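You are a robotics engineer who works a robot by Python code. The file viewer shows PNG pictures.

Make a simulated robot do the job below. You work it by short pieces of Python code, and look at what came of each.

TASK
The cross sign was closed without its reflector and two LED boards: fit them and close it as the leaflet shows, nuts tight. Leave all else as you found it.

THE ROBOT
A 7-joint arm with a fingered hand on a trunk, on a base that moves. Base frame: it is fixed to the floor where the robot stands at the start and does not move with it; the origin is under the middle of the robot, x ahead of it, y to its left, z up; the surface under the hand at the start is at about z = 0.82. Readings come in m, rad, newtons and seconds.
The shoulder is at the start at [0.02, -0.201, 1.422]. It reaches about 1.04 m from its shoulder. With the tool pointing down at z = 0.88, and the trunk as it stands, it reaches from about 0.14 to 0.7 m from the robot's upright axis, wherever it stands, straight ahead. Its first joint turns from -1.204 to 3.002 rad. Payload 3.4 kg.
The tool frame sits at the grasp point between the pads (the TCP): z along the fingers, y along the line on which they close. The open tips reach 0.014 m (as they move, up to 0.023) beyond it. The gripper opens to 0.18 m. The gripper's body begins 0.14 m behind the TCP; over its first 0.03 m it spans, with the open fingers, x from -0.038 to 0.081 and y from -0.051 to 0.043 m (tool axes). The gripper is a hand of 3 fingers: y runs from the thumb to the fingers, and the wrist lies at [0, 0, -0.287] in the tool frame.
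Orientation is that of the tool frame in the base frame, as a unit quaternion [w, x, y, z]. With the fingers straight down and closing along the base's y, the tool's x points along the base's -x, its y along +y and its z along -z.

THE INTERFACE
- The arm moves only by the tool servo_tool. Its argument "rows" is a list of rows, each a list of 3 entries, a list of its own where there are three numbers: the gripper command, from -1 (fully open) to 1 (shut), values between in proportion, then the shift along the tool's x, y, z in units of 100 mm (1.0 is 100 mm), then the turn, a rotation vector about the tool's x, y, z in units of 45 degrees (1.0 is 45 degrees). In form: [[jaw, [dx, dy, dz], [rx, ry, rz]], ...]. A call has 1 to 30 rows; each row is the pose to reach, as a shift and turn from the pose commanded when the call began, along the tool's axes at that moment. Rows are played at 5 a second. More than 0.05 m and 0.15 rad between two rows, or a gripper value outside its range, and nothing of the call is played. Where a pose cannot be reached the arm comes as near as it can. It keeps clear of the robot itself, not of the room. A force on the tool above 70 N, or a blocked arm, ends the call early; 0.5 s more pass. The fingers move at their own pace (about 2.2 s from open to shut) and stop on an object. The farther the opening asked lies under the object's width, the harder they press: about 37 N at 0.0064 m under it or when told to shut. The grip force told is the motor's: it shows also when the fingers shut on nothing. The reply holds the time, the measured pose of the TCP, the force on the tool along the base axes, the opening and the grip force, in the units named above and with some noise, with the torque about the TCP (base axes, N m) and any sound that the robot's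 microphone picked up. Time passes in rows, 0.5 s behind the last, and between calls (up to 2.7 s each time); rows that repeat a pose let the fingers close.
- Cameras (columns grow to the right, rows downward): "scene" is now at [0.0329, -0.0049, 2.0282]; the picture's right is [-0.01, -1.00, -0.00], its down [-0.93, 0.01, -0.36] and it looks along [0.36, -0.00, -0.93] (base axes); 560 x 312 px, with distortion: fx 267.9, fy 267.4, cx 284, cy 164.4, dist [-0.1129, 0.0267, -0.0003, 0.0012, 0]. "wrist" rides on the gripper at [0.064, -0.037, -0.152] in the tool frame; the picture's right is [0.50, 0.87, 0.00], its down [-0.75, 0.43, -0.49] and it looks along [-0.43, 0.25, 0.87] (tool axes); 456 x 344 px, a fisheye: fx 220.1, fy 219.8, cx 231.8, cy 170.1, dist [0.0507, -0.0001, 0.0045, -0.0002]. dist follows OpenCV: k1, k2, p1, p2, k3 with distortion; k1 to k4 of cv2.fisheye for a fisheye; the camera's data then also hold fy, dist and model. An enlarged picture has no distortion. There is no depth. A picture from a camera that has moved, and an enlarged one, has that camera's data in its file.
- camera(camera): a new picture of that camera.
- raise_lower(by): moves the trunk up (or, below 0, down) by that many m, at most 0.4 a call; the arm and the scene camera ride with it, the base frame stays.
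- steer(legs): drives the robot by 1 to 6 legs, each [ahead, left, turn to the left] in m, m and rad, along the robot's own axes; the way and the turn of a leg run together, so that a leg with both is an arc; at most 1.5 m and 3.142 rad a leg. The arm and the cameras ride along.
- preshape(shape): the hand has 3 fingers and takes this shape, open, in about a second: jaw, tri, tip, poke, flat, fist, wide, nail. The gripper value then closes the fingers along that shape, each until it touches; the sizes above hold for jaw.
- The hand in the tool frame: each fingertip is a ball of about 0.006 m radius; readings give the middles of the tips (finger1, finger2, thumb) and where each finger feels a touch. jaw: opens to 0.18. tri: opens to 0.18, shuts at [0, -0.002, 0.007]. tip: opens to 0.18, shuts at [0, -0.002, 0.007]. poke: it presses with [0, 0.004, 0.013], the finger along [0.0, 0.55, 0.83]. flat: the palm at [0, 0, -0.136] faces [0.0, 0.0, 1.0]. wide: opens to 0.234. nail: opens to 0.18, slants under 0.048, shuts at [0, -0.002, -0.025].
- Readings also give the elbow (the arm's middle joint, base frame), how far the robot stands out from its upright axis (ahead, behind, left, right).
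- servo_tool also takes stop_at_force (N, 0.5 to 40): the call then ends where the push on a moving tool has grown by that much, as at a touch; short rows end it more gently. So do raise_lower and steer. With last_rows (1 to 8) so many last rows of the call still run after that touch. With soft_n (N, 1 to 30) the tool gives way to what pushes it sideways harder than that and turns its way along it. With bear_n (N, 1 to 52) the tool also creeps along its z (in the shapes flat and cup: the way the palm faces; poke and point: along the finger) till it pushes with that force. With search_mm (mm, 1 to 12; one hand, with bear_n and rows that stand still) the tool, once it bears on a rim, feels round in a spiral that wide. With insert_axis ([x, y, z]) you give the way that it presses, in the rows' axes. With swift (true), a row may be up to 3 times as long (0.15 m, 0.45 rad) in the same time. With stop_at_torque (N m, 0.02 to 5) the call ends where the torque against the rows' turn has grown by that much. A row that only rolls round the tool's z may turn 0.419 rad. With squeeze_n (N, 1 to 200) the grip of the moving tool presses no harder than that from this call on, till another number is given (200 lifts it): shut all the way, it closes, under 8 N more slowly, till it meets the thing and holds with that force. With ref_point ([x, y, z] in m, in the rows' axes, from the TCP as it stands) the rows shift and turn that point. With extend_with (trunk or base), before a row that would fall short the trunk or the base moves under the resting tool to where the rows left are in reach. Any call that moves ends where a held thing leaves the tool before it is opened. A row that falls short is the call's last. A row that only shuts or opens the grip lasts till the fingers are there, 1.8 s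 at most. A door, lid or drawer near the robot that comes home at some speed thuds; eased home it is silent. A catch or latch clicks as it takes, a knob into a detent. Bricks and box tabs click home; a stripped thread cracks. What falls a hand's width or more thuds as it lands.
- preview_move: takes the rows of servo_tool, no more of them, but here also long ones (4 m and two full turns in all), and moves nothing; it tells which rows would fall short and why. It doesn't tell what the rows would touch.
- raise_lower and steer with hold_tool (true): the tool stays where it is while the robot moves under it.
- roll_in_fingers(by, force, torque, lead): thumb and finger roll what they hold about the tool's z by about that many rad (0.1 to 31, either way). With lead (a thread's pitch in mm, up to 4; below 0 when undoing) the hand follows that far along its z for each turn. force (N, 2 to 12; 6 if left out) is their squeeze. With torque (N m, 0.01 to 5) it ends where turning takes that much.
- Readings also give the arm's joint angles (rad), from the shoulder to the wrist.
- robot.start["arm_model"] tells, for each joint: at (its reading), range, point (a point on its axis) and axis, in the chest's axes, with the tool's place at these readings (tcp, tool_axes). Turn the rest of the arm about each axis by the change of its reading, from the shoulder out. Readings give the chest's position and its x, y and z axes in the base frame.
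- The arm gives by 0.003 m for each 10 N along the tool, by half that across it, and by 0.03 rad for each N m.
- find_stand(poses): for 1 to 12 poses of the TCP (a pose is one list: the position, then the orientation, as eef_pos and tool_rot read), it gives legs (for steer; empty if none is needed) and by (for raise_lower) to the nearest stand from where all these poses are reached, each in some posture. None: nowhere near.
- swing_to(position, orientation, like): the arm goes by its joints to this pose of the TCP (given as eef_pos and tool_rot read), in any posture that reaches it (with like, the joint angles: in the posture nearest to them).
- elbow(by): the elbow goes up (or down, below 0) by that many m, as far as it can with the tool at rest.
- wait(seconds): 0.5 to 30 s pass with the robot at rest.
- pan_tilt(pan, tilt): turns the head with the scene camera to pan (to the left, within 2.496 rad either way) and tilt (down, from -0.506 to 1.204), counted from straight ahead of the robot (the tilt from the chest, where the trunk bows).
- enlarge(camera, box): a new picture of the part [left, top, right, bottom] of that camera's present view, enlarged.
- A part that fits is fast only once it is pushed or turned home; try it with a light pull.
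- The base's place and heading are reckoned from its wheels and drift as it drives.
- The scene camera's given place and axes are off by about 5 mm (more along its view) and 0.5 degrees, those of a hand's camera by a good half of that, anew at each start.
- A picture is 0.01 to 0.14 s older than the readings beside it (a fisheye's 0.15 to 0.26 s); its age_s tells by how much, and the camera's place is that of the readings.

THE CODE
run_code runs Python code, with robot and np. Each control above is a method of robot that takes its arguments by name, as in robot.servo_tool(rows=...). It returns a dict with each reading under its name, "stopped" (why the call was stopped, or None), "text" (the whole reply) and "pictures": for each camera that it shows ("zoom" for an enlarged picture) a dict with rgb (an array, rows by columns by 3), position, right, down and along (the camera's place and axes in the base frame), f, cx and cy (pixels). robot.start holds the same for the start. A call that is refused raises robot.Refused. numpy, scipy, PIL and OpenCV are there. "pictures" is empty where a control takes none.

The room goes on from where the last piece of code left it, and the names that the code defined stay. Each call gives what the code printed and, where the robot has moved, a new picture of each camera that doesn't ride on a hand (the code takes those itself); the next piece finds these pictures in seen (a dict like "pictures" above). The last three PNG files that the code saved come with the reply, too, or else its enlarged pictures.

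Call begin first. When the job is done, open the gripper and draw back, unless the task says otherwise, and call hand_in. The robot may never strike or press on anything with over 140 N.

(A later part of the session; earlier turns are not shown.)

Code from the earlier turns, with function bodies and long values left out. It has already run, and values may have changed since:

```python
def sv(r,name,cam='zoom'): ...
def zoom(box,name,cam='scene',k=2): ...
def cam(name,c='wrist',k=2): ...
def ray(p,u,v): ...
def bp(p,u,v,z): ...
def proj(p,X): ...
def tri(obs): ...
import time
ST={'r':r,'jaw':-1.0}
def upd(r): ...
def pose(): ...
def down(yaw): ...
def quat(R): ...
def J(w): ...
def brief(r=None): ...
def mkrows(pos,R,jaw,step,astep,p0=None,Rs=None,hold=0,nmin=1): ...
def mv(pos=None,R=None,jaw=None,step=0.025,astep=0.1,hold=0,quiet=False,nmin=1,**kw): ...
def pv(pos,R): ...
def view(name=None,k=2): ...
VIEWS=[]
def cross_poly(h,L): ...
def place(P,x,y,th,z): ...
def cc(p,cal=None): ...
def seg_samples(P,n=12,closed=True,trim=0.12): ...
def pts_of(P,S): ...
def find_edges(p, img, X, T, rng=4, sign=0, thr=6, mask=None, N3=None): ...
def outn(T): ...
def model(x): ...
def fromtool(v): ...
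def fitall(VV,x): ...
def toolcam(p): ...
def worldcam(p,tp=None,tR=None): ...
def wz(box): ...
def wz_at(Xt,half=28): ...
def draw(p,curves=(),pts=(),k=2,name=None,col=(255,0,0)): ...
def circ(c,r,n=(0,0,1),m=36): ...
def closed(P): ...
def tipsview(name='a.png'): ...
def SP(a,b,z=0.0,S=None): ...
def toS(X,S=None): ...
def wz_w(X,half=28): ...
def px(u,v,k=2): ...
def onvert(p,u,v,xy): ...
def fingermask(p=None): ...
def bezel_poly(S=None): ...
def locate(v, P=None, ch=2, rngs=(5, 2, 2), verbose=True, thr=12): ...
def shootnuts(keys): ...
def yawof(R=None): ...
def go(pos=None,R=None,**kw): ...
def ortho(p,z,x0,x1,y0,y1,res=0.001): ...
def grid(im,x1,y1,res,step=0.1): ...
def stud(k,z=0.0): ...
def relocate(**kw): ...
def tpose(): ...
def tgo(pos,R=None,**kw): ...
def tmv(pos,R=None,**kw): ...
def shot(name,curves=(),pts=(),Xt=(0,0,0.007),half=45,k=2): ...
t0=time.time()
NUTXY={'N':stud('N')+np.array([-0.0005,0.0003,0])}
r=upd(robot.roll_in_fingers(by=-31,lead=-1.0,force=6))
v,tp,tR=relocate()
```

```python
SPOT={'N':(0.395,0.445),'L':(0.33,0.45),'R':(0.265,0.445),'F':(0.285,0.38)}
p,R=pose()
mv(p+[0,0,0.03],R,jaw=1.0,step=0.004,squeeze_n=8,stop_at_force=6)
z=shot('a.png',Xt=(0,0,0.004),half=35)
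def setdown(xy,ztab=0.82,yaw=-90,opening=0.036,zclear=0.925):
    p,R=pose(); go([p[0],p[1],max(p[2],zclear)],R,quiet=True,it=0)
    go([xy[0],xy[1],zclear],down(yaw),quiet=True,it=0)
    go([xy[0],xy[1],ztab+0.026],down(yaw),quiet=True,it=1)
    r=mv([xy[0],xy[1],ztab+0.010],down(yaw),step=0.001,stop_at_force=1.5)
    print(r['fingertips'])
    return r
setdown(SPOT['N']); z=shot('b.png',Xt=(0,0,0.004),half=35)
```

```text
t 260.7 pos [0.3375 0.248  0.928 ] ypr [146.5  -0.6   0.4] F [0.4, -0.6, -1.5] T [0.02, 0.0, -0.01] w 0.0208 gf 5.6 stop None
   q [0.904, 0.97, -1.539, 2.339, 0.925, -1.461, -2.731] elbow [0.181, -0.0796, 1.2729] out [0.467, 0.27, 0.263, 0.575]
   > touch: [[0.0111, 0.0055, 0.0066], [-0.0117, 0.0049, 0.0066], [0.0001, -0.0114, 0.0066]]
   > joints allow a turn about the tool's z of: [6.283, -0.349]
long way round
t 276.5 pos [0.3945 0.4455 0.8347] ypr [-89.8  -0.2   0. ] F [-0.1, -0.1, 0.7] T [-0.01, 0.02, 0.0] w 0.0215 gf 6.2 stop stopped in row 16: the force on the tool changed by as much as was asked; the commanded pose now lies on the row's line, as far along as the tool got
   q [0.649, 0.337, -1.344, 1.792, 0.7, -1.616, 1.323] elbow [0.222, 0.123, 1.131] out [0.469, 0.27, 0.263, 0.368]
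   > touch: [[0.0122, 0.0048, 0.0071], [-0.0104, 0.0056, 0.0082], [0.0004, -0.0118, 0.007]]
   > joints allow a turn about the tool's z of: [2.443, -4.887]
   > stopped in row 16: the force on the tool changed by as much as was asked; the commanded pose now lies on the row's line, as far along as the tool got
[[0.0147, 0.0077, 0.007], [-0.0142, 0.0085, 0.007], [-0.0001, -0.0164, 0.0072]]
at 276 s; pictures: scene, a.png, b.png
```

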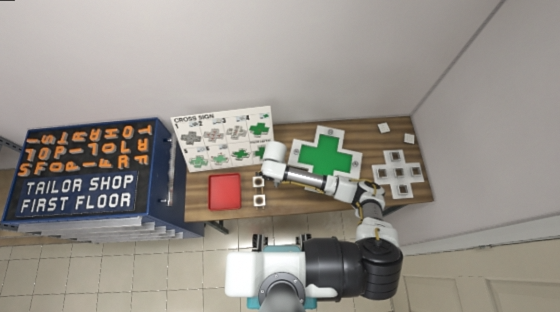

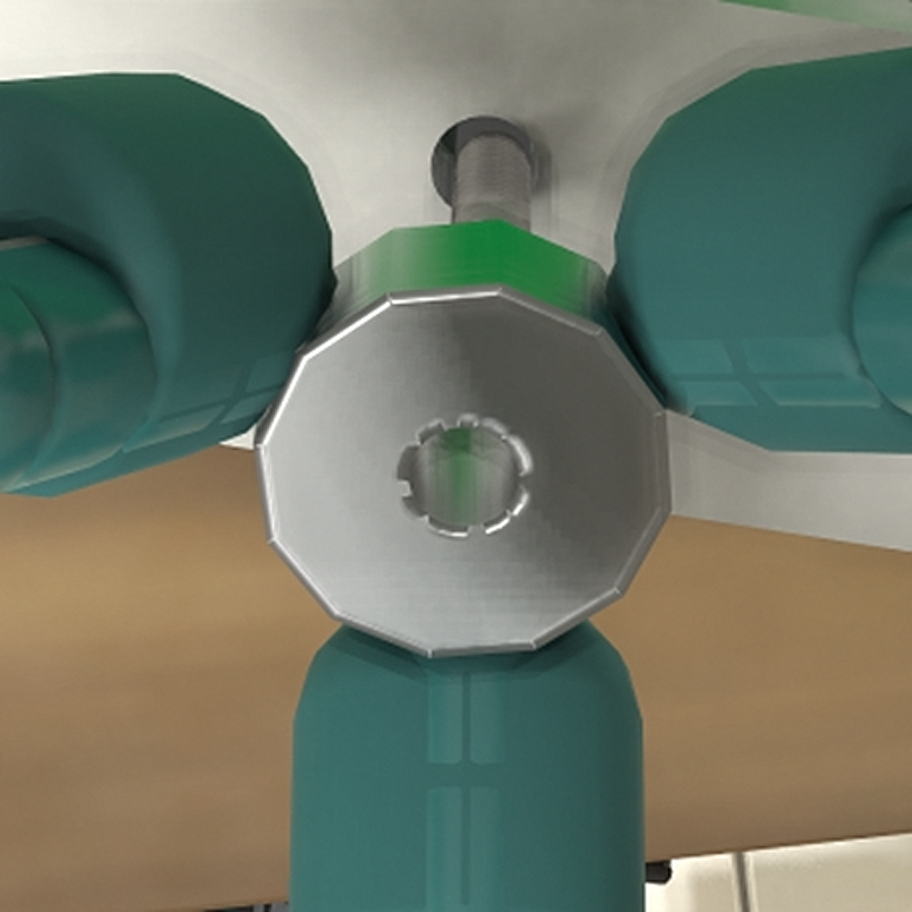

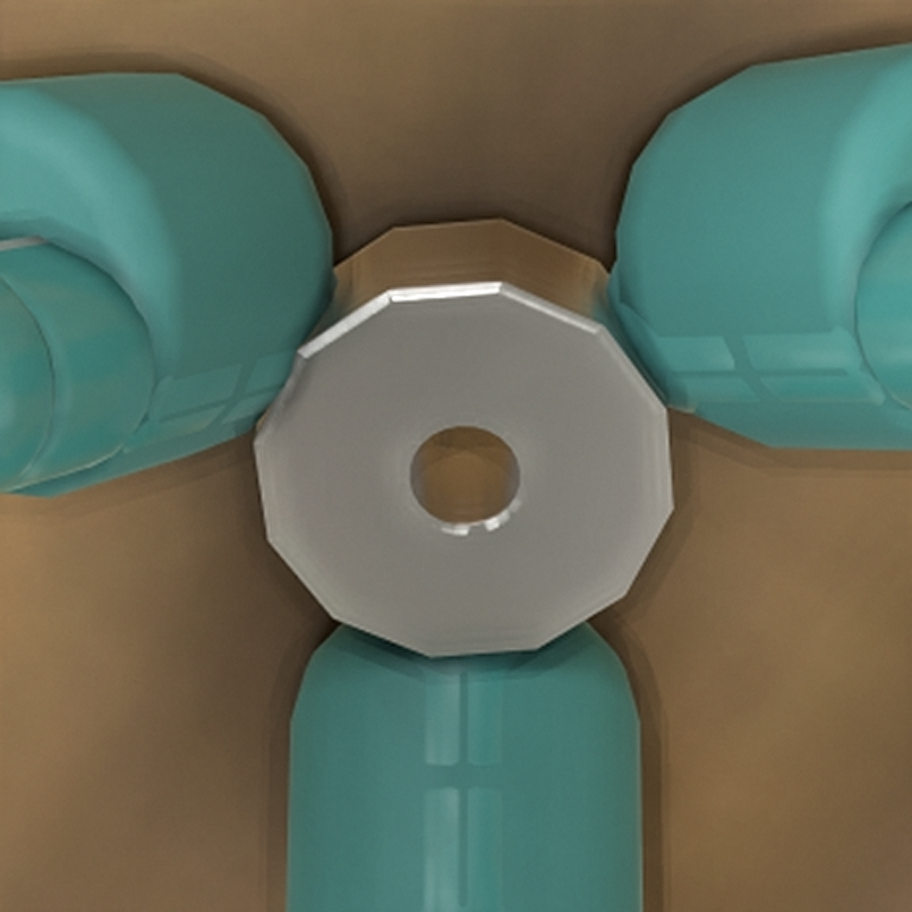

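```python
p,R=pose()
r=mv(p-[0,0,0.004],R,step=0.0005,stop_at_force=2.5)
r=upd(robot.wait(seconds=1)); brief()
z=shot('a.png',Xt=(0,0,0.004),half=35)
```

```text
t 278.1 pos [0.3943 0.4451 0.8347] ypr [-89.8  -0.2   0. ] F [-0.3, -0.8, 0.1] T [0.02, -0.03, 0.0] w 0.0216 gf 7.6 stop stopped in row 6: the force on the tool changed by as much as was asked; the commanded pose now lies on the row's line, as far along as the tool got
   q [0.648, 0.339, -1.342, 1.792, 0.7, -1.616, 1.321] elbow [0.2201, 0.1231, 1.1283] out [0.469, 0.27, 0.263, 0.369]
   > touch: [[0.011, 0.0048, 0.007], [-0.0103, 0.0058, 0.0075], [0.0002, -0.0122, 0.0071]]
   > joints allow a turn about the tool's z of: [2.443, -4.887]
   > stopped in row 6: the force on the tool changed by as much as was asked; the commanded pose now lies on the row's line, as far along as the tool got
t 279.1 pos [0.3943 0.4452 0.8347] ypr [-89.8  -0.2   0.2] F [-1.1, -0.4, 0.1] T [-0.02, 0.01, 0.0] w 0.0215 gf 5.6 stop None
   q [0.648, 0.339, -1.342, 1.792, 0.7, -1.616, 1.321] elbow [0.2201, 0.1231, 1.1283] out [0.468, 0.27, 0.263, 0.369]
   > mean force: [-0.1, -0.07, 0.15]
   > touch: [[0.0123, 0.0055, 0.0074], [-0.0114, 0.0045, 0.0079], [-0.0001, -0.0123, 0.0065]]
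at 279 s; pictures: scene, a.png
```

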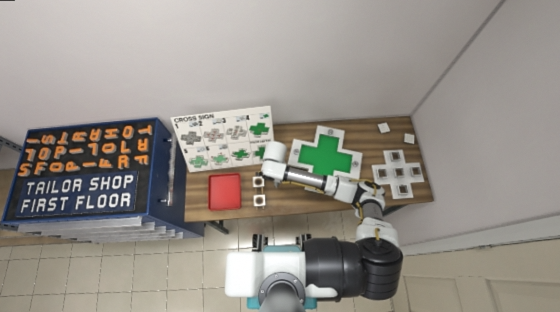

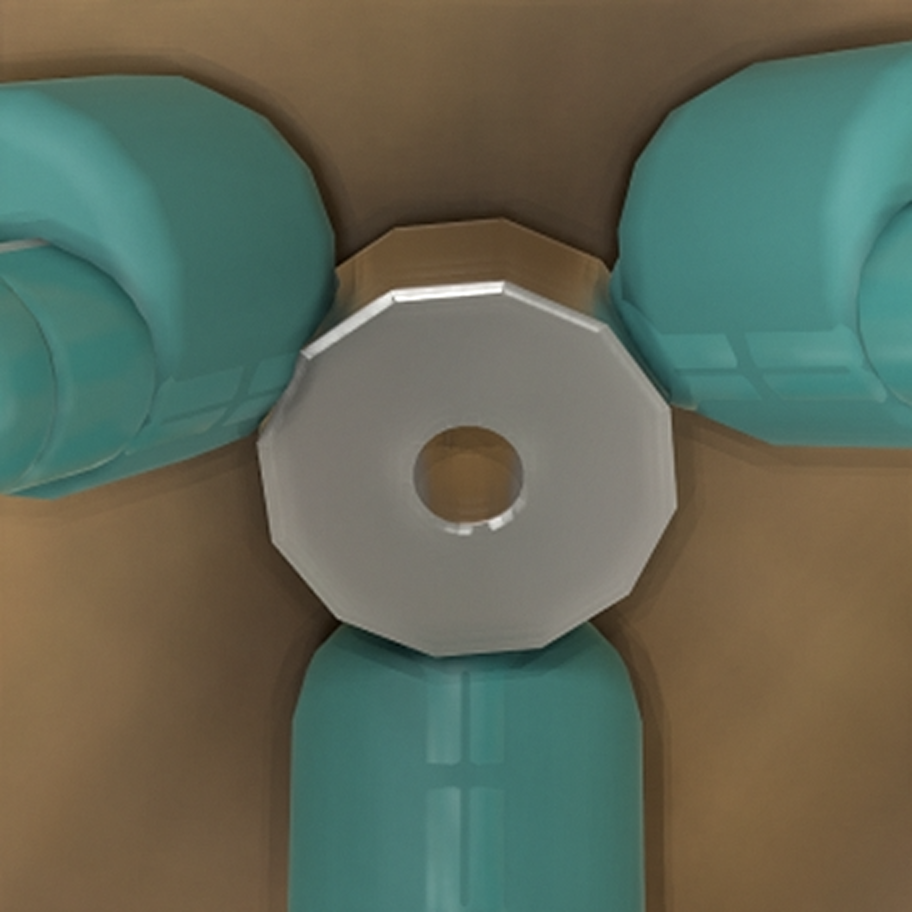

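```python
def grip(jaw,n=6,**kw):
    ST['jaw']=jaw; r=upd(robot.servo_tool(rows=[[jaw,[0,0,0],[0,0,0]]]*n,**kw)); return r
def release_up(w=0.036,dz=0.09):
    grip(J(w),6); p,R=pose(); mv(p+[0,0,0.015],R,step=0.005,quiet=True); mv(p+[0,0,dz],R,quiet=True)
release_up()
def approach_nut(k,yaw):
    p,R=pose()
    if p[2]<0.92: go([p[0],p[1],0.925],R,quiet=True,it=0)
    tgo(stud(k,0.06),down(yaw),jaw=J(0.040),quiet=True,it=0)
    tgo(stud(k,0.04),down(yaw),quiet=True)
    v,tp,tR=relocate(); draw(worldcam(v,tp,tR),[closed(bezel_poly())],name='a.png')
    print(tp-stud(k)); brief()
    return shot('b.png',[circ(stud(k,0.0147),0.0125)],[stud(k,0.017)],Xt=(0,0,0.02))
z=approach_nut('L',-133)
zz=wz_w([0.3943,0.4451,0.83],24); draw(zz,name='c.png');
```

```text
locate n 70 med res 0.05 true-read [-0.5084 -2.7388  1.7673] rot [-0.12 -0.09  0.1 ]
[-0.0008 -0.0023  0.0385]
t 288.5 pos [0.506  0.3506 0.9102] ypr [-133.2   -0.3    0.2] F [-0.1, 0.1, -0.1] T [-0.03, 0.02, -0.01] w 0.0402 gf 0.0 stop None
   q [0.695, 0.38, -1.009, 1.707, 0.78, -1.765, 1.756] elbow [0.237, 0.1016, 1.1536] out [0.609, 0.27, 0.263, 0.402]
   > mean force: [-0.08, -0.11, -0.53]
at 289 s; pictures: scene, a.png, b.png, c.png
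```

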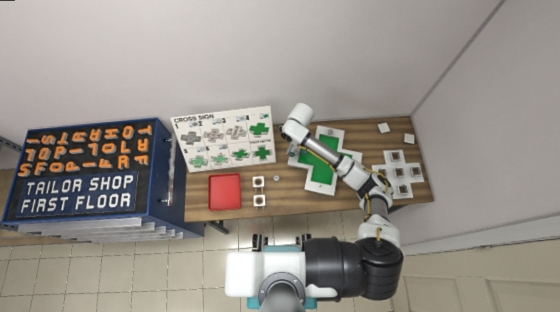

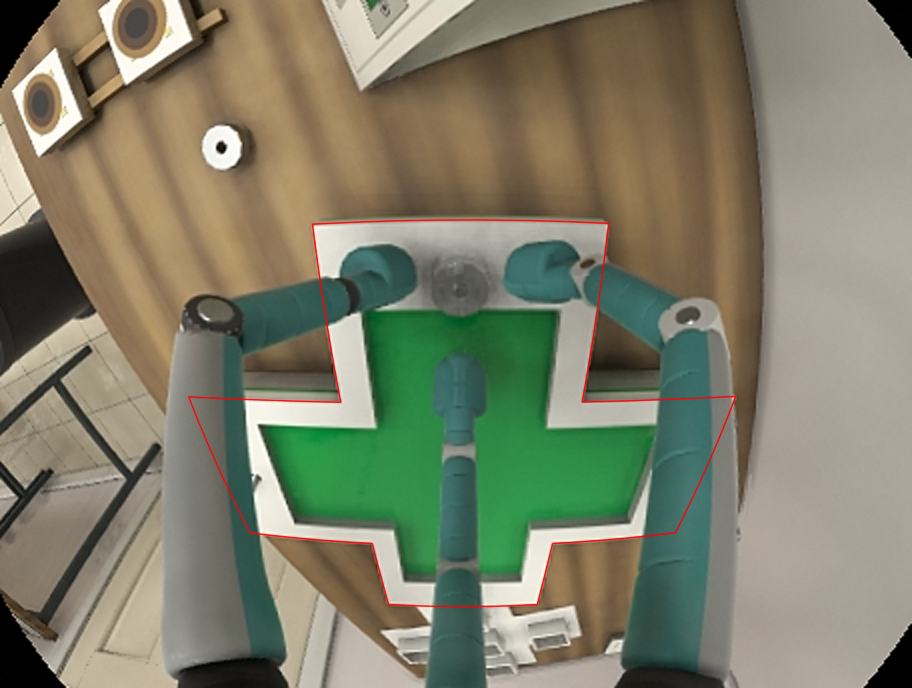

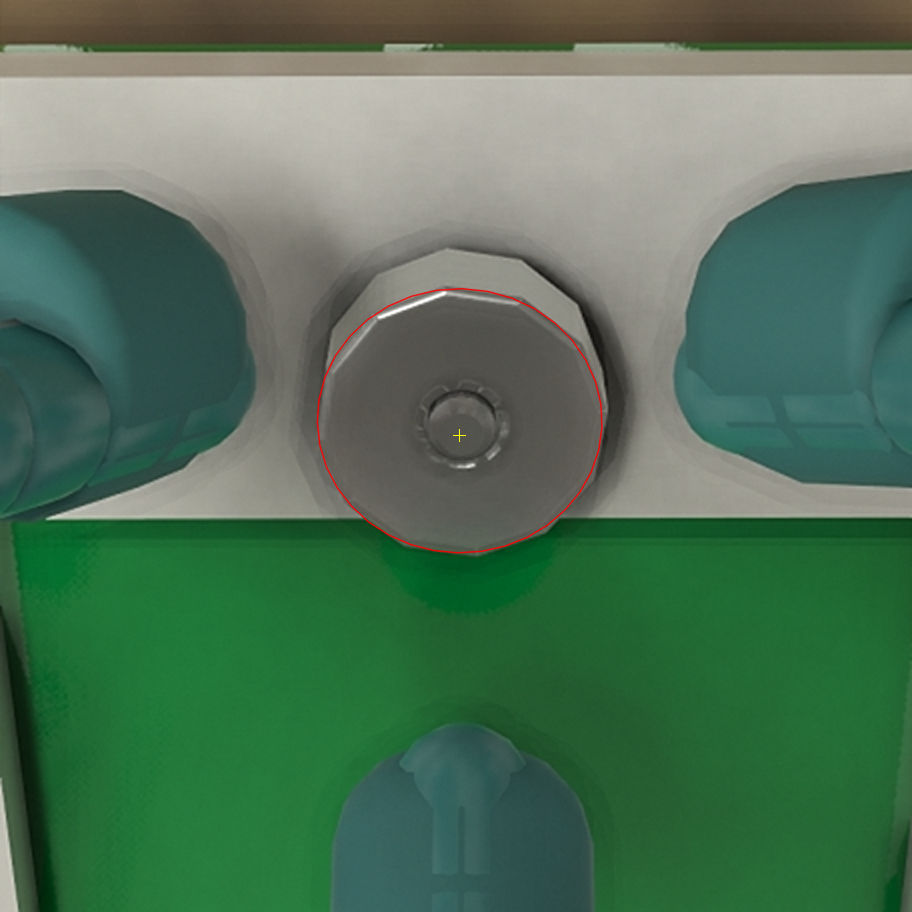

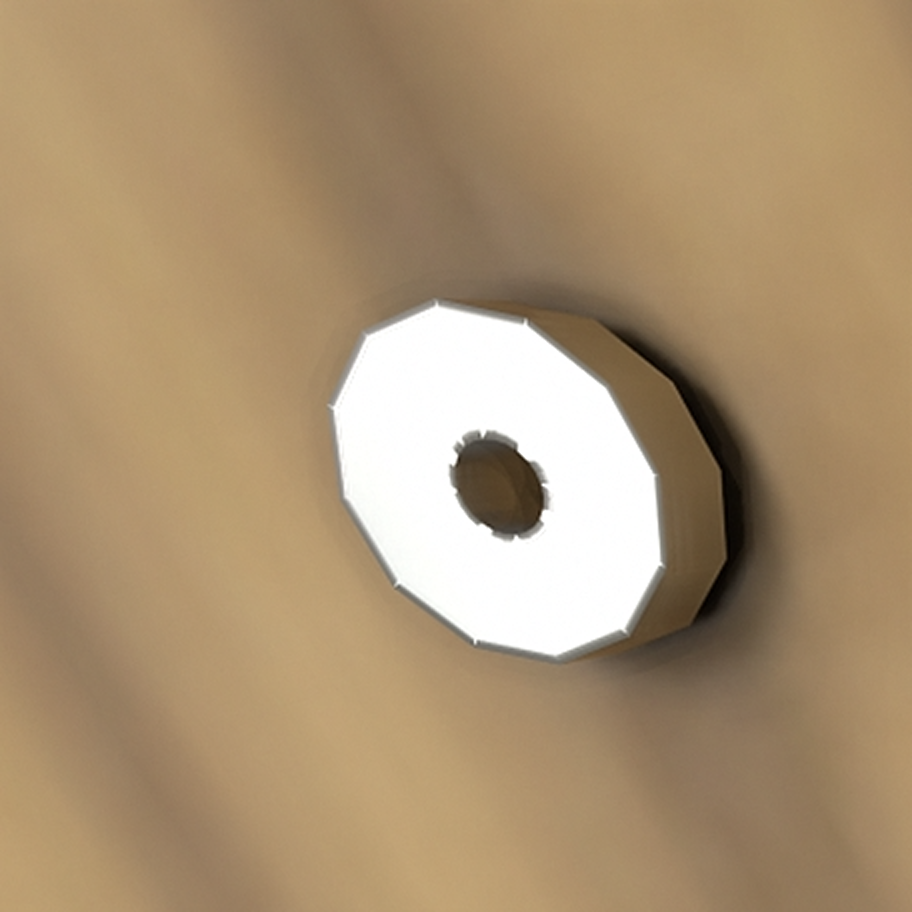

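```python
def undo_nut(k,yaw,dxy=(0,0,0)):
    r=tgo(stud(k,0.0175)+dxy,down(yaw),step=0.008,stop_at_force=6,quiet=True)
    v,tp,tR=relocate(); print(tp-stud(k))
    tgo(stud(k,0.0175)+dxy,down(yaw),quiet=True,it=1,tol=0.0005)
    tot=0
    for i in range(2):
        r=upd(robot.roll_in_fingers(by=-31,lead=-1.0,force=7)); brief()
        if r['stopped']: break
    v,tp,tR=relocate(); print(tp-stud(k))
    shot('a.png',Xt=(0,0,0.004),half=35); return r
def carry_nut(k):
    p,R=pose()
    r=mv(p+[0,0,0.03],R,jaw=1.0,step=0.004,squeeze_n=8,stop_at_force=6)
    if r['stopped'] or not 0.017<r['width']<0.025: print('CHECK'); return
    xy=SPOT[k]; p,R=pose(); yaw=-90
    go([p[0],p[1],0.93],R,quiet=True,it=0)
    go([xy[0],xy[1],0.93],down(yaw),quiet=True,it=0)
    go([xy[0],xy[1],0.844],down(yaw),quiet=True,it=1)
    r=mv([xy[0],xy[1],0.829],down(yaw),step=0.001,stop_at_force=2.5)
    shot('b.png',Xt=(0,0,0.004),half=35)
    if r['stopped'] and r['eef_pos'][2]<0.838: release_up(); print('released')
r=undo_nut('L',-133)
if r['stopped'] and 'come off' in r['stopped']: carry_nut('L')
```

```text
locate n 71 med res 0.06 true-read [-0.0674 -1.6104  0.4599] rot [-0.05 -0.21  0.1 ]
[-0.0005  0.0009  0.0161]
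t 359.4 pos [0.506  0.3525 0.8932] ypr [136.9   0.2  -0.4] F [0.7, -0.6, -0.3] T [-0.01, 0.03, 0.0] w 0.0315 gf 0.1 stop None
   q [1.073, 0.51, -1.562, 1.703, 1.101, -1.412, -2.73] elbow [0.2977, 0.0621, 1.2527] out [0.636, 0.27, 0.263, 0.432]
   > mean force: [-0.3, 0.07, -0.11]
   > fingers rolled: -17.279
   > strokes: 6
t 403.2 pos [0.5059 0.3527 0.8988] ypr [136.7  -0.5  -0.2] F [-0.3, 0.5, 0.1] T [0.03, -0.02, -0.04] w 0.0224 gf 4.7 stop it has come off its thread and is still held
   q [1.049, 0.513, -1.52, 1.721, 1.077, -1.44, -2.728] elbow [0.2924, 0.0589, 1.2496] out [0.634, 0.27, 0.263, 0.435]
   > touch: [[0.0106, 0.0052, 0.0073], [-0.0123, 0.0054, 0.0069], [0.0002, -0.0134, 0.0069]]
   > fingers rolled: -9.425
   > strokes: 4
   > stopped: it has come off its thread and is still held
locate n 57 med res 0.06 true-read [-0.6328 -1.367   0.5615] rot [-0.21  0.13  0.04]
[-0.0009  0.0012  0.0259]
t 405.8 pos [0.506  0.3522 0.928 ] ypr [136.7  -0.4  -0.2] F [1.0, 0.2, -0.1] T [0.0, 0.0, 0.01] w 0.0226 gf 5.7 stop None
   q [1.082, 0.531, -1.497, 1.775, 1.112, -1.489, -2.71] elbow [0.2964, 0.0525, 1.2612] out [0.633, 0.27, 0.263, 0.441]
   > touch: [[0.0105, 0.0055, 0.0072], [-0.0115, 0.0046, 0.0068], [0.0004, -0.0129, 0.0076]]
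   > joints allow a turn about the tool's z of: [6.283, -0.349]
long way round
t 420.2 pos [0.3297 0.4502 0.837 ] ypr [-90.2  -0.2   0.1] F [-0.2, -0.6, 1.0] T [0.02, -0.01, -0.01] w 0.0215 gf 6.6 stop stopped in row 12: the force on the tool changed by as much as was asked; the commanded pose now lies on the row's line, as far along as the tool got
   q [0.686, 0.398, -1.518, 1.955, 0.7, -1.593, 1.524] elbow [0.2194, 0.1016, 1.1409] out [0.403, 0.27, 0.263, 0.385]
   > touch: [[0.0111, 0.0047, 0.0068], [-0.0114, 0.0051, 0.0068], [-0.0005, -0.0126, 0.0068]]
   > joints allow a turn about the tool's z of: [2.269, -5.061]
   > stopped in row 12: the force on the tool changed by as much as was asked; the commanded pose now lies on the row's line, as far along as the tool got
released
at 425 s; pictures: scene, a.png, b.png
```

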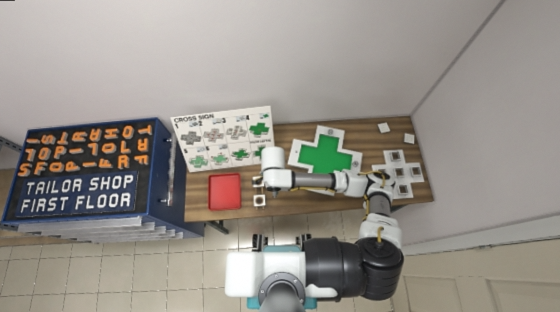

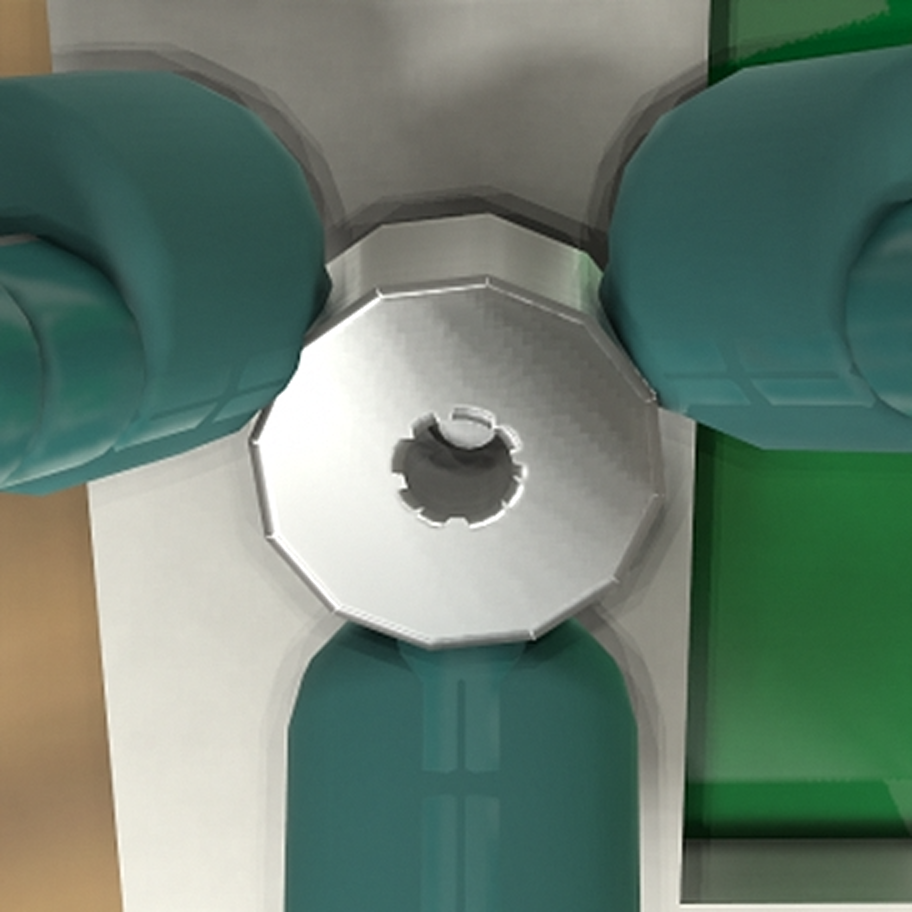

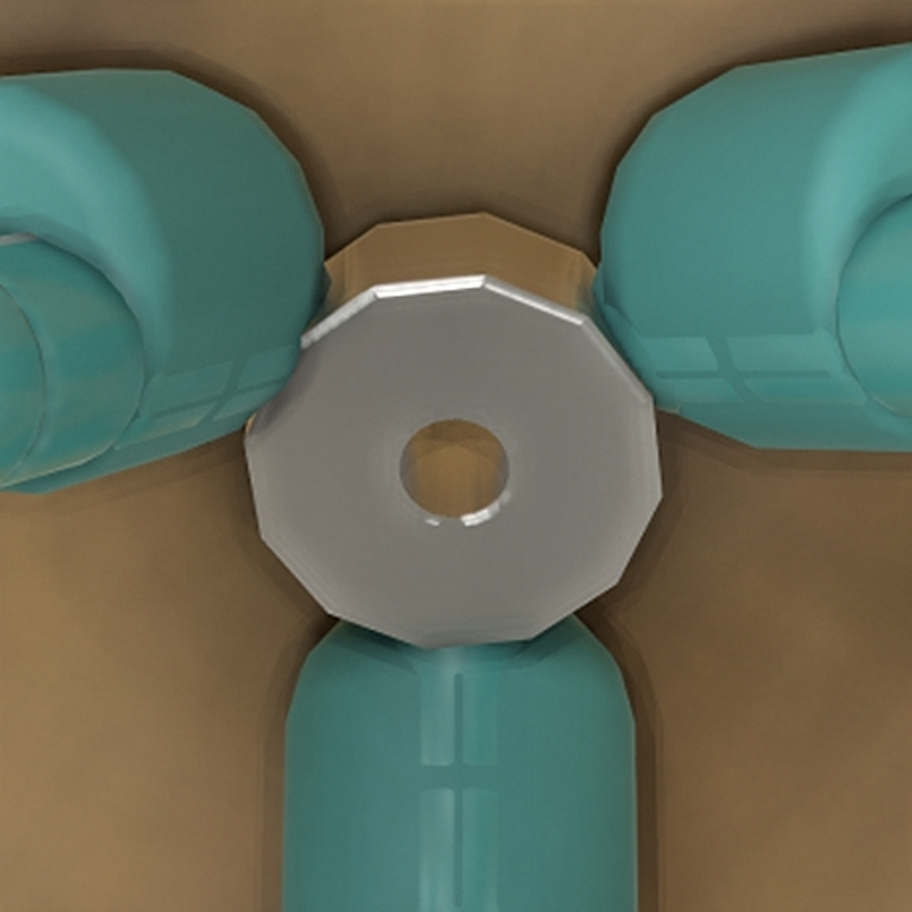

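```python
z=approach_nut('R',47)
r=undo_nut('R',47)
if r['stopped'] and 'come off' in r['stopped']: carry_nut('R')
zc=zoom([385,50,475,150],'c.png')
```

```text
locate n 69 med res 0.08 true-read [-0.0946  0.8483  0.4935] rot [-0.04  0.19  0.13]
[0.0014 0.0029 0.04  ]
t 432.6 pos [0.4449 0.0829 0.913 ] ypr [46.8 -0.2  0.5] F [-1.1, -0.4, 0.3] T [0.03, 0.0, -0.01] w 0.0411 gf 0.1 stop None
   q [1.077, 1.127, -1.578, 1.96, 1.185, -1.234, -1.494] elbow [0.1586, -0.1128, 1.3308] out [0.538, 0.27, 0.262, 0.614]
   > mean force: [-0.21, -0.2, -0.01]
locate n 69 med res 0.05 true-read [0.7328 0.2752 0.5303] rot [0.17 0.04 0.12]
[0.0022 0.0011 0.0189]
t 511.6 pos [0.4429 0.0798 0.8938] ypr [116.7   0.6   0.5] F [0.5, 0.1, 0.4] T [0.0, 0.01, 0.01] w 0.032 gf 0.0 stop None
   q [0.763, 1.075, -1.225, 1.908, 1.105, -1.34, -2.789] elbow [0.1429, -0.101, 1.2837] out [0.562, 0.27, 0.262, 0.611]
   > mean force: [0.42, 0.16, 0.08]
   > fingers rolled: -16.93
   > strokes: 6
t 555.1 pos [0.4445 0.0793 0.8993] ypr [106.7   0.5   0.3] F [-0.5, 0.4, -0.6] T [0.03, -0.03, 0.0] w 0.0223 gf 5.2 stop it has come off its thread and is still held
   q [0.702, 1.065, -1.134, 1.916, 1.086, -1.386, -2.628] elbow [0.1339, -0.0978, 1.27] out [0.552, 0.27, 0.262, 0.611]
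   > touch: [[0.011, 0.0057, 0.0071], [-0.0116, 0.006, 0.0069], [0.0, -0.0115, 0.0068]]
   > fingers rolled: -9.25
   > strokes: 4
   > stopped: it has come off its thread and is still held
locate n 102 med res 0.04 true-read [-1.1808 -0.7913  1.4596] rot [-0.11 -0.05 -0.04]
[-0.0001 -0.0024  0.0278]
t 557.7 pos [0.4451 0.0798 0.9293] ypr [106.7   0.4   0.3] F [-0.6, -0.8, 0.0] T [0.0, 0.04, -0.03] w 0.0219 gf 5.8 stop None
   q [0.733, 1.091, -1.11, 1.967, 1.126, -1.435, -2.615] elbow [0.135, -0.1065, 1.2831] out [0.552, 0.27, 0.262, 0.617]
   > touch: [[0.0109, 0.0058, 0.0064], [-0.0107, 0.0059, 0.0067], [-0.0002, -0.0123, 0.0066]]
   > joints allow a turn about the tool's z of: [6.109, -0.349]
long way round
t 571.1 pos [0.2645 0.4454 0.8374] ypr [-89.7  -0.1   0.2] F [0.2, 0.4, 0.6] T [-0.04, -0.03, 0.0] w 0.0222 gf 6.9 stop stopped in row 10: the force on the tool changed by as much as was asked; the commanded pose now lies on the row's line, as far along as the tool got
   q [0.639, 0.44, -1.606, 2.094, 0.623, -1.62, 1.637] elbow [0.2006, 0.0856, 1.1336] out [0.339, 0.27, 0.263, 0.401]
   > touch: [[0.0106, 0.0058, 0.0062], [-0.0115, 0.0061, 0.007], [-0.0005, -0.0113, 0.0072]]
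   > joints allow a turn about the tool's z of: [2.269, -5.236]
   > stopped in row 10: the force on the tool changed by as much as was asked; the commanded pose now lies on the row's line, as far along as the tool got
released
at 576 s; pictures: scene, a.png, b.png, c.png
```

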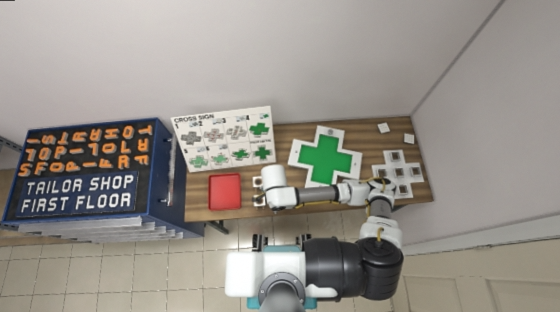

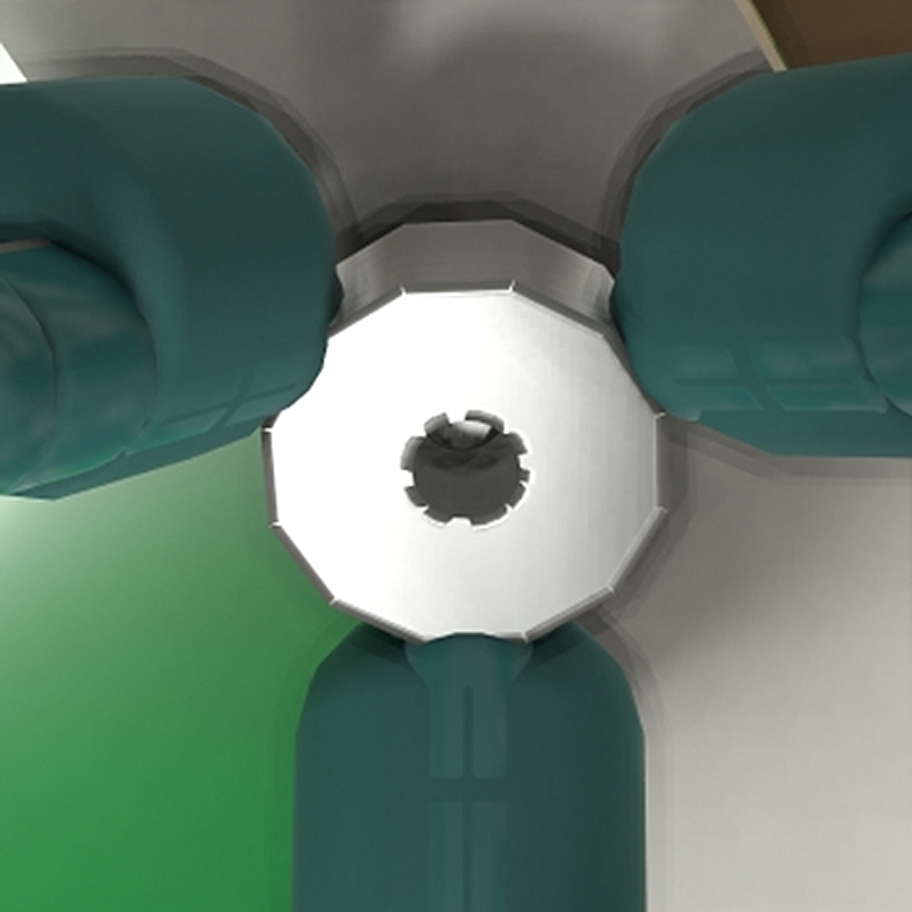

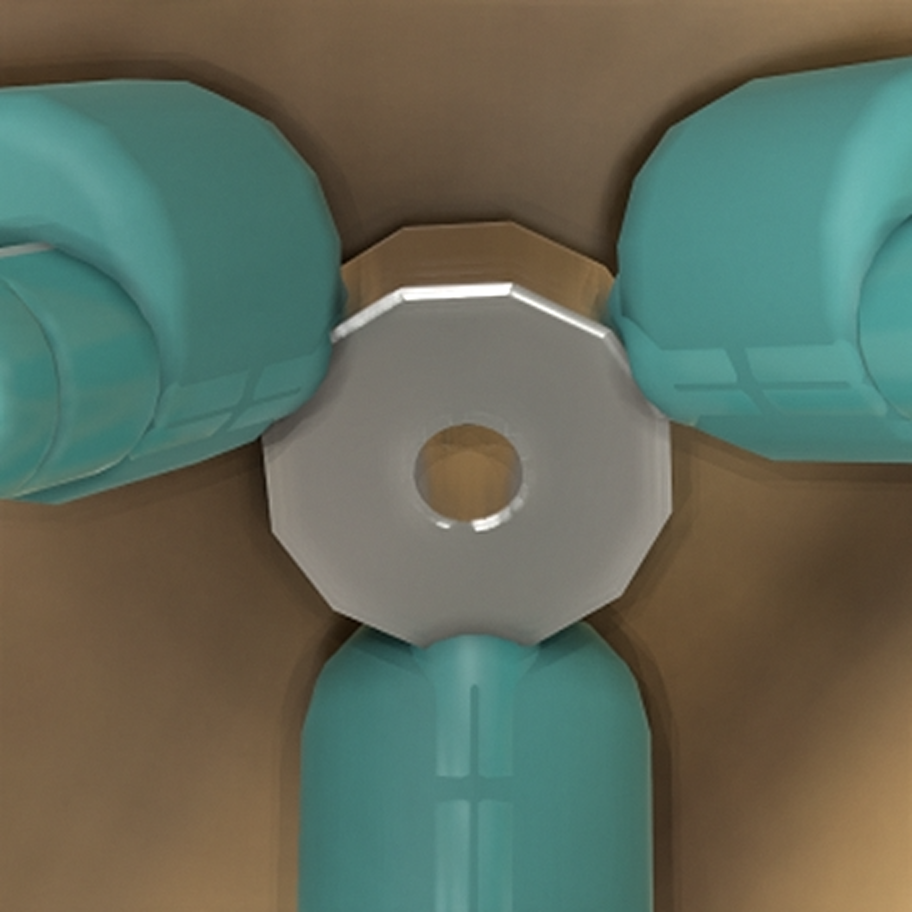

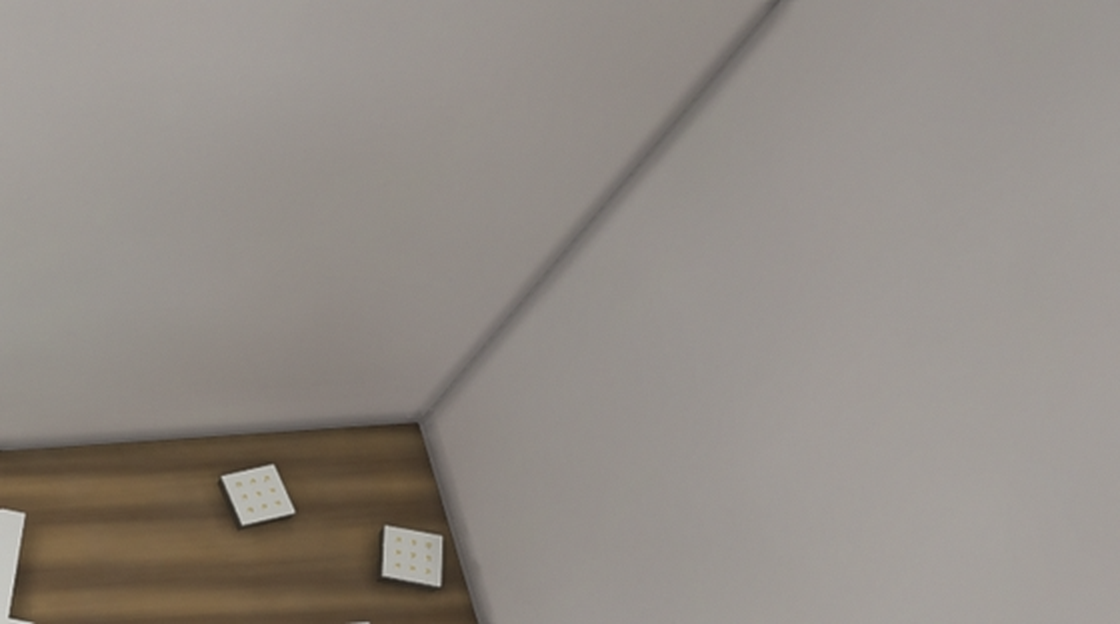

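```python
go([0.35,0.40,0.93],down(-90),quiet=True,it=0)
go([0.60,0.12,0.93],down(-150)); v,tp,tR=relocate()
zA=wz_w([0.745,-0.27,0.9],45); draw(zA,name='a.png')
draw(worldcam(v,tp,tR),name='b.png')
zA=worldcam(zA,tp,tR)
go([0.46,-0.03,0.93],down(-110)); v=view()
zB=wz_w([0.745,-0.27,0.9],45); draw(zB,name='c.png');
```

```text
t 582.2 pos [0.601  0.1208 0.9298] ypr [-150.2    0.    -0. ] F [-0.1, 1.1, -2.2] T [-0.01, -0.03, -0.02] w 0.0373 gf 0.0 stop None
   q [0.909, 0.667, -1.045, 1.396, 1.058, -1.553, 1.644] elbow [0.2466, 0.0078, 1.245] out [0.705, 0.27, 0.262, 0.508]
   > joints allow a turn about the tool's z of: [2.269, -4.712]
locate n 73 med res 0.04 true-read [-1.3688 -1.0657  0.8226] rot [-0.03 -0.1   0.07]
t 585.8 pos [ 0.4596 -0.0293  0.9293] ypr [-110.     0.1    0.2] F [1.1, 0.7, -0.2] T [0.01, -0.03, 0.0] w 0.0372 gf 0.1 stop None
   q [0.71, 1.173, -1.033, 1.78, 1.208, -1.372, 0.904] elbow [0.1118, -0.1223, 1.3031] out [0.554, 0.27, 0.262, 0.632]
   > joints allow a turn about the tool's z of: [2.094, -3.84]
at 586 s; pictures: scene, a.png, b.png, c.png
```

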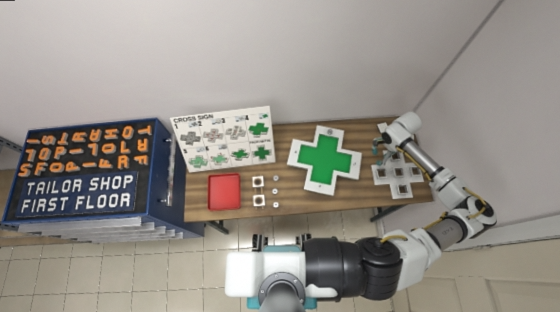

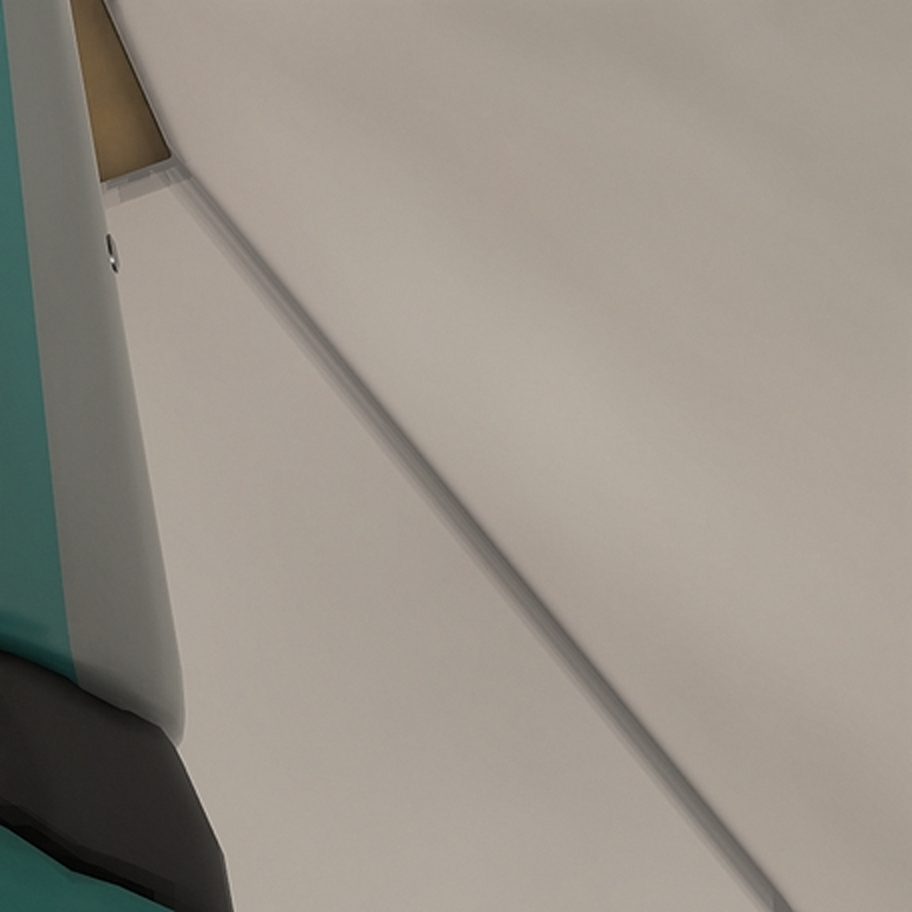

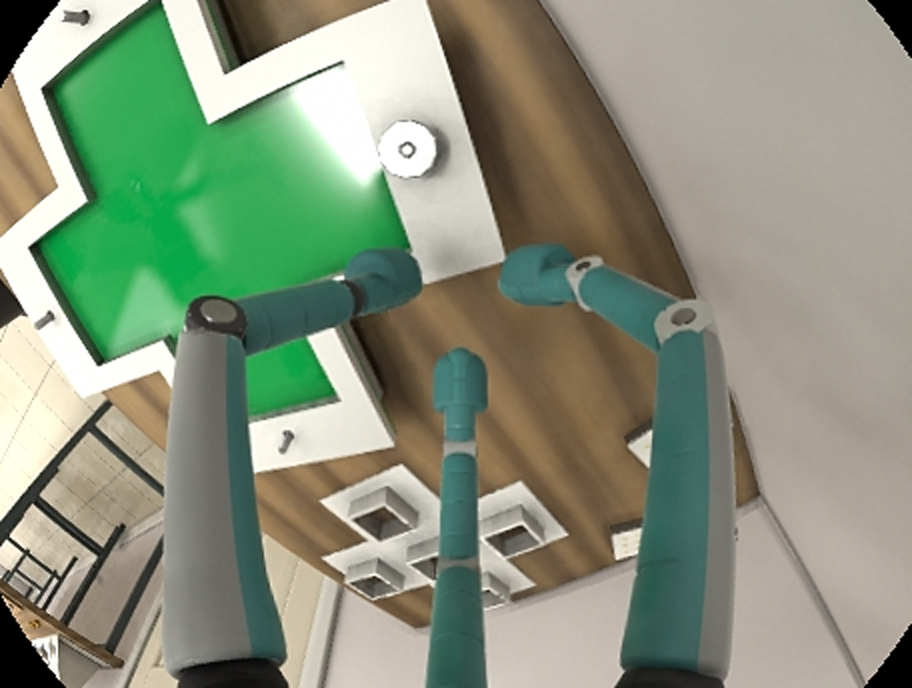

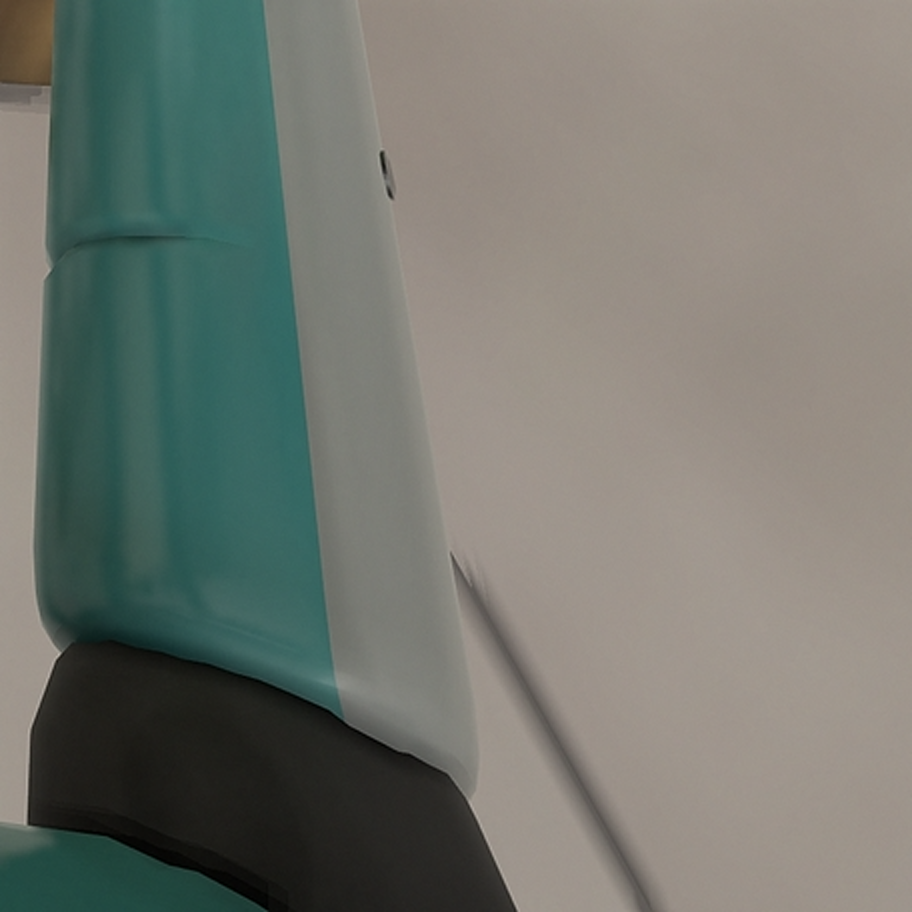

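```python
def vplane(p,u,v): d=ray(p,u,v)[:2]; d/=np.linalg.norm(d); n=np.array([-d[1],d[0]]); return n,n@p['position'][:2]
for ua in((470,520),(478,520),(700,800)):
  n1,c1=vplane(zA,*px(*ua)); n2,c2=vplane(zB,*px(565,745)); print(np.linalg.solve([n1,n2],[c1,c2]))
n3,c3=vplane(zc,*px(600,208)); print('with scene',np.linalg.solve([n1,n3],[c1,c3]))
print('table corner',bp(zA,*px(171,157),0.8215),bp(zc,*px(419,423),0.8215))
va=worldcam(VIEWS[-2],tp,tR)
print('far edge',[bp(va,*px(u,v),0.8215)[:2] for u,v in((541,0),(630,150),(690,285))])
print('right edge',[bp(va,*px(u,v),0.8215)[:2] for u,v in((420,628),(520,600),(620,565))])
print(stud('F'))
```

```text
[ 0.7457 -0.2728]
[ 0.7482 -0.2755]
[ 0.7461 -0.2733]
with scene [ 0.7421 -0.2558]
table corner [ 0.7429 -0.2651  0.8215] [ 0.7439 -0.2565  0.8215]
far edge [array([0.7079, 0.2199]), array([0.715 , 0.1206]), array([0.721 , 0.0183])]
right edge [array([ 0.2892, -0.2976]), array([ 0.442 , -0.2879]), array([ 0.5707, -0.2825])]
[0.6095 0.184  0.8735]
at 586 s; pictures: none, as the robot has not moved
```

```python
go([0.50,0.10,0.94],down(-120),quiet=True,it=0)
z=approach_nut('F',-120)
r=tgo(stud('F',0.0175),down(-120),step=0.008,stop_at_force=6,quiet=True)
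v,tp,tR=relocate(); print(tp-stud('F'))
tgo(stud('F',0.0175),down(-120),it=1,tol=0.0005)
r=upd(robot.roll_in_fingers(by=-3.1,lead=-1.0,force=7)); brief()
v,tp,tR=relocate(); print(tp-stud('F'))
shot('c.png',Xt=(0,0,0.004),half=35);
```

```text
locate n 50 med res 0.05 true-read [-0.0065 -0.3876  0.7103] rot [ 0.06 -0.12 -0.06]
[-0.0002  0.0009  0.0398]
t 592.0 pos [0.6093 0.1853 0.9126] ypr [-120.     0.2    0.3] F [-0.7, -0.3, 0.6] T [0.0, -0.01, -0.03] w 0.0413 gf 0.0 stop None
   q [0.953, 0.565, -1.141, 1.349, 1.059, -1.517, 1.206] elbow [0.2739, 0.0402, 1.2382] out [0.71, 0.27, 0.262, 0.473]
   > mean force: [-0.12, -0.24, -0.32]
locate n 49 med res 0.04 true-read [-1.3723 -1.7859  1.1709] rot [ 0.14 -0.09  0.12]
[-0.0012 -0.0015  0.0176]
t 596.4 pos [0.6093 0.1864 0.8898] ypr [-120.2   -0.1    0.1] F [-0.3, 0.0, 0.2] T [0.0, 0.0, 0.0] w 0.0413 gf 0.0 stop None
   q [0.929, 0.548, -1.152, 1.311, 1.033, -1.478, 1.194] elbow [0.27, 0.0461, 1.2321] out [0.71, 0.27, 0.262, 0.466]
   > joints allow a turn about the tool's z of: [2.618, -4.189]
t 608.5 pos [0.6129 0.1826 0.8914] ypr [57.6  0.  -0. ] F [0.0, 0.5, -0.7] T [0.0, -0.02, -0.03] w 0.0299 gf 0.1 stop None
   q [1.094, 0.599, -1.44, 1.316, 1.218, -1.339, -1.847] elbow [0.2869, 0.0311, 1.2743] out [0.71, 0.27, 0.262, 0.474]
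   > mean force: [-0.15, -0.2, -0.55]
   > fingers rolled: -3.107
   > strokes: 2
locate n 61 med res 0.07 true-read [-1.4474 -0.9489  0.1568] rot [-0.01  0.04 -0.01]
[ 0.0019 -0.0025  0.0181]
at 609 s; pictures: scene, a.png, b.png, c.png
```

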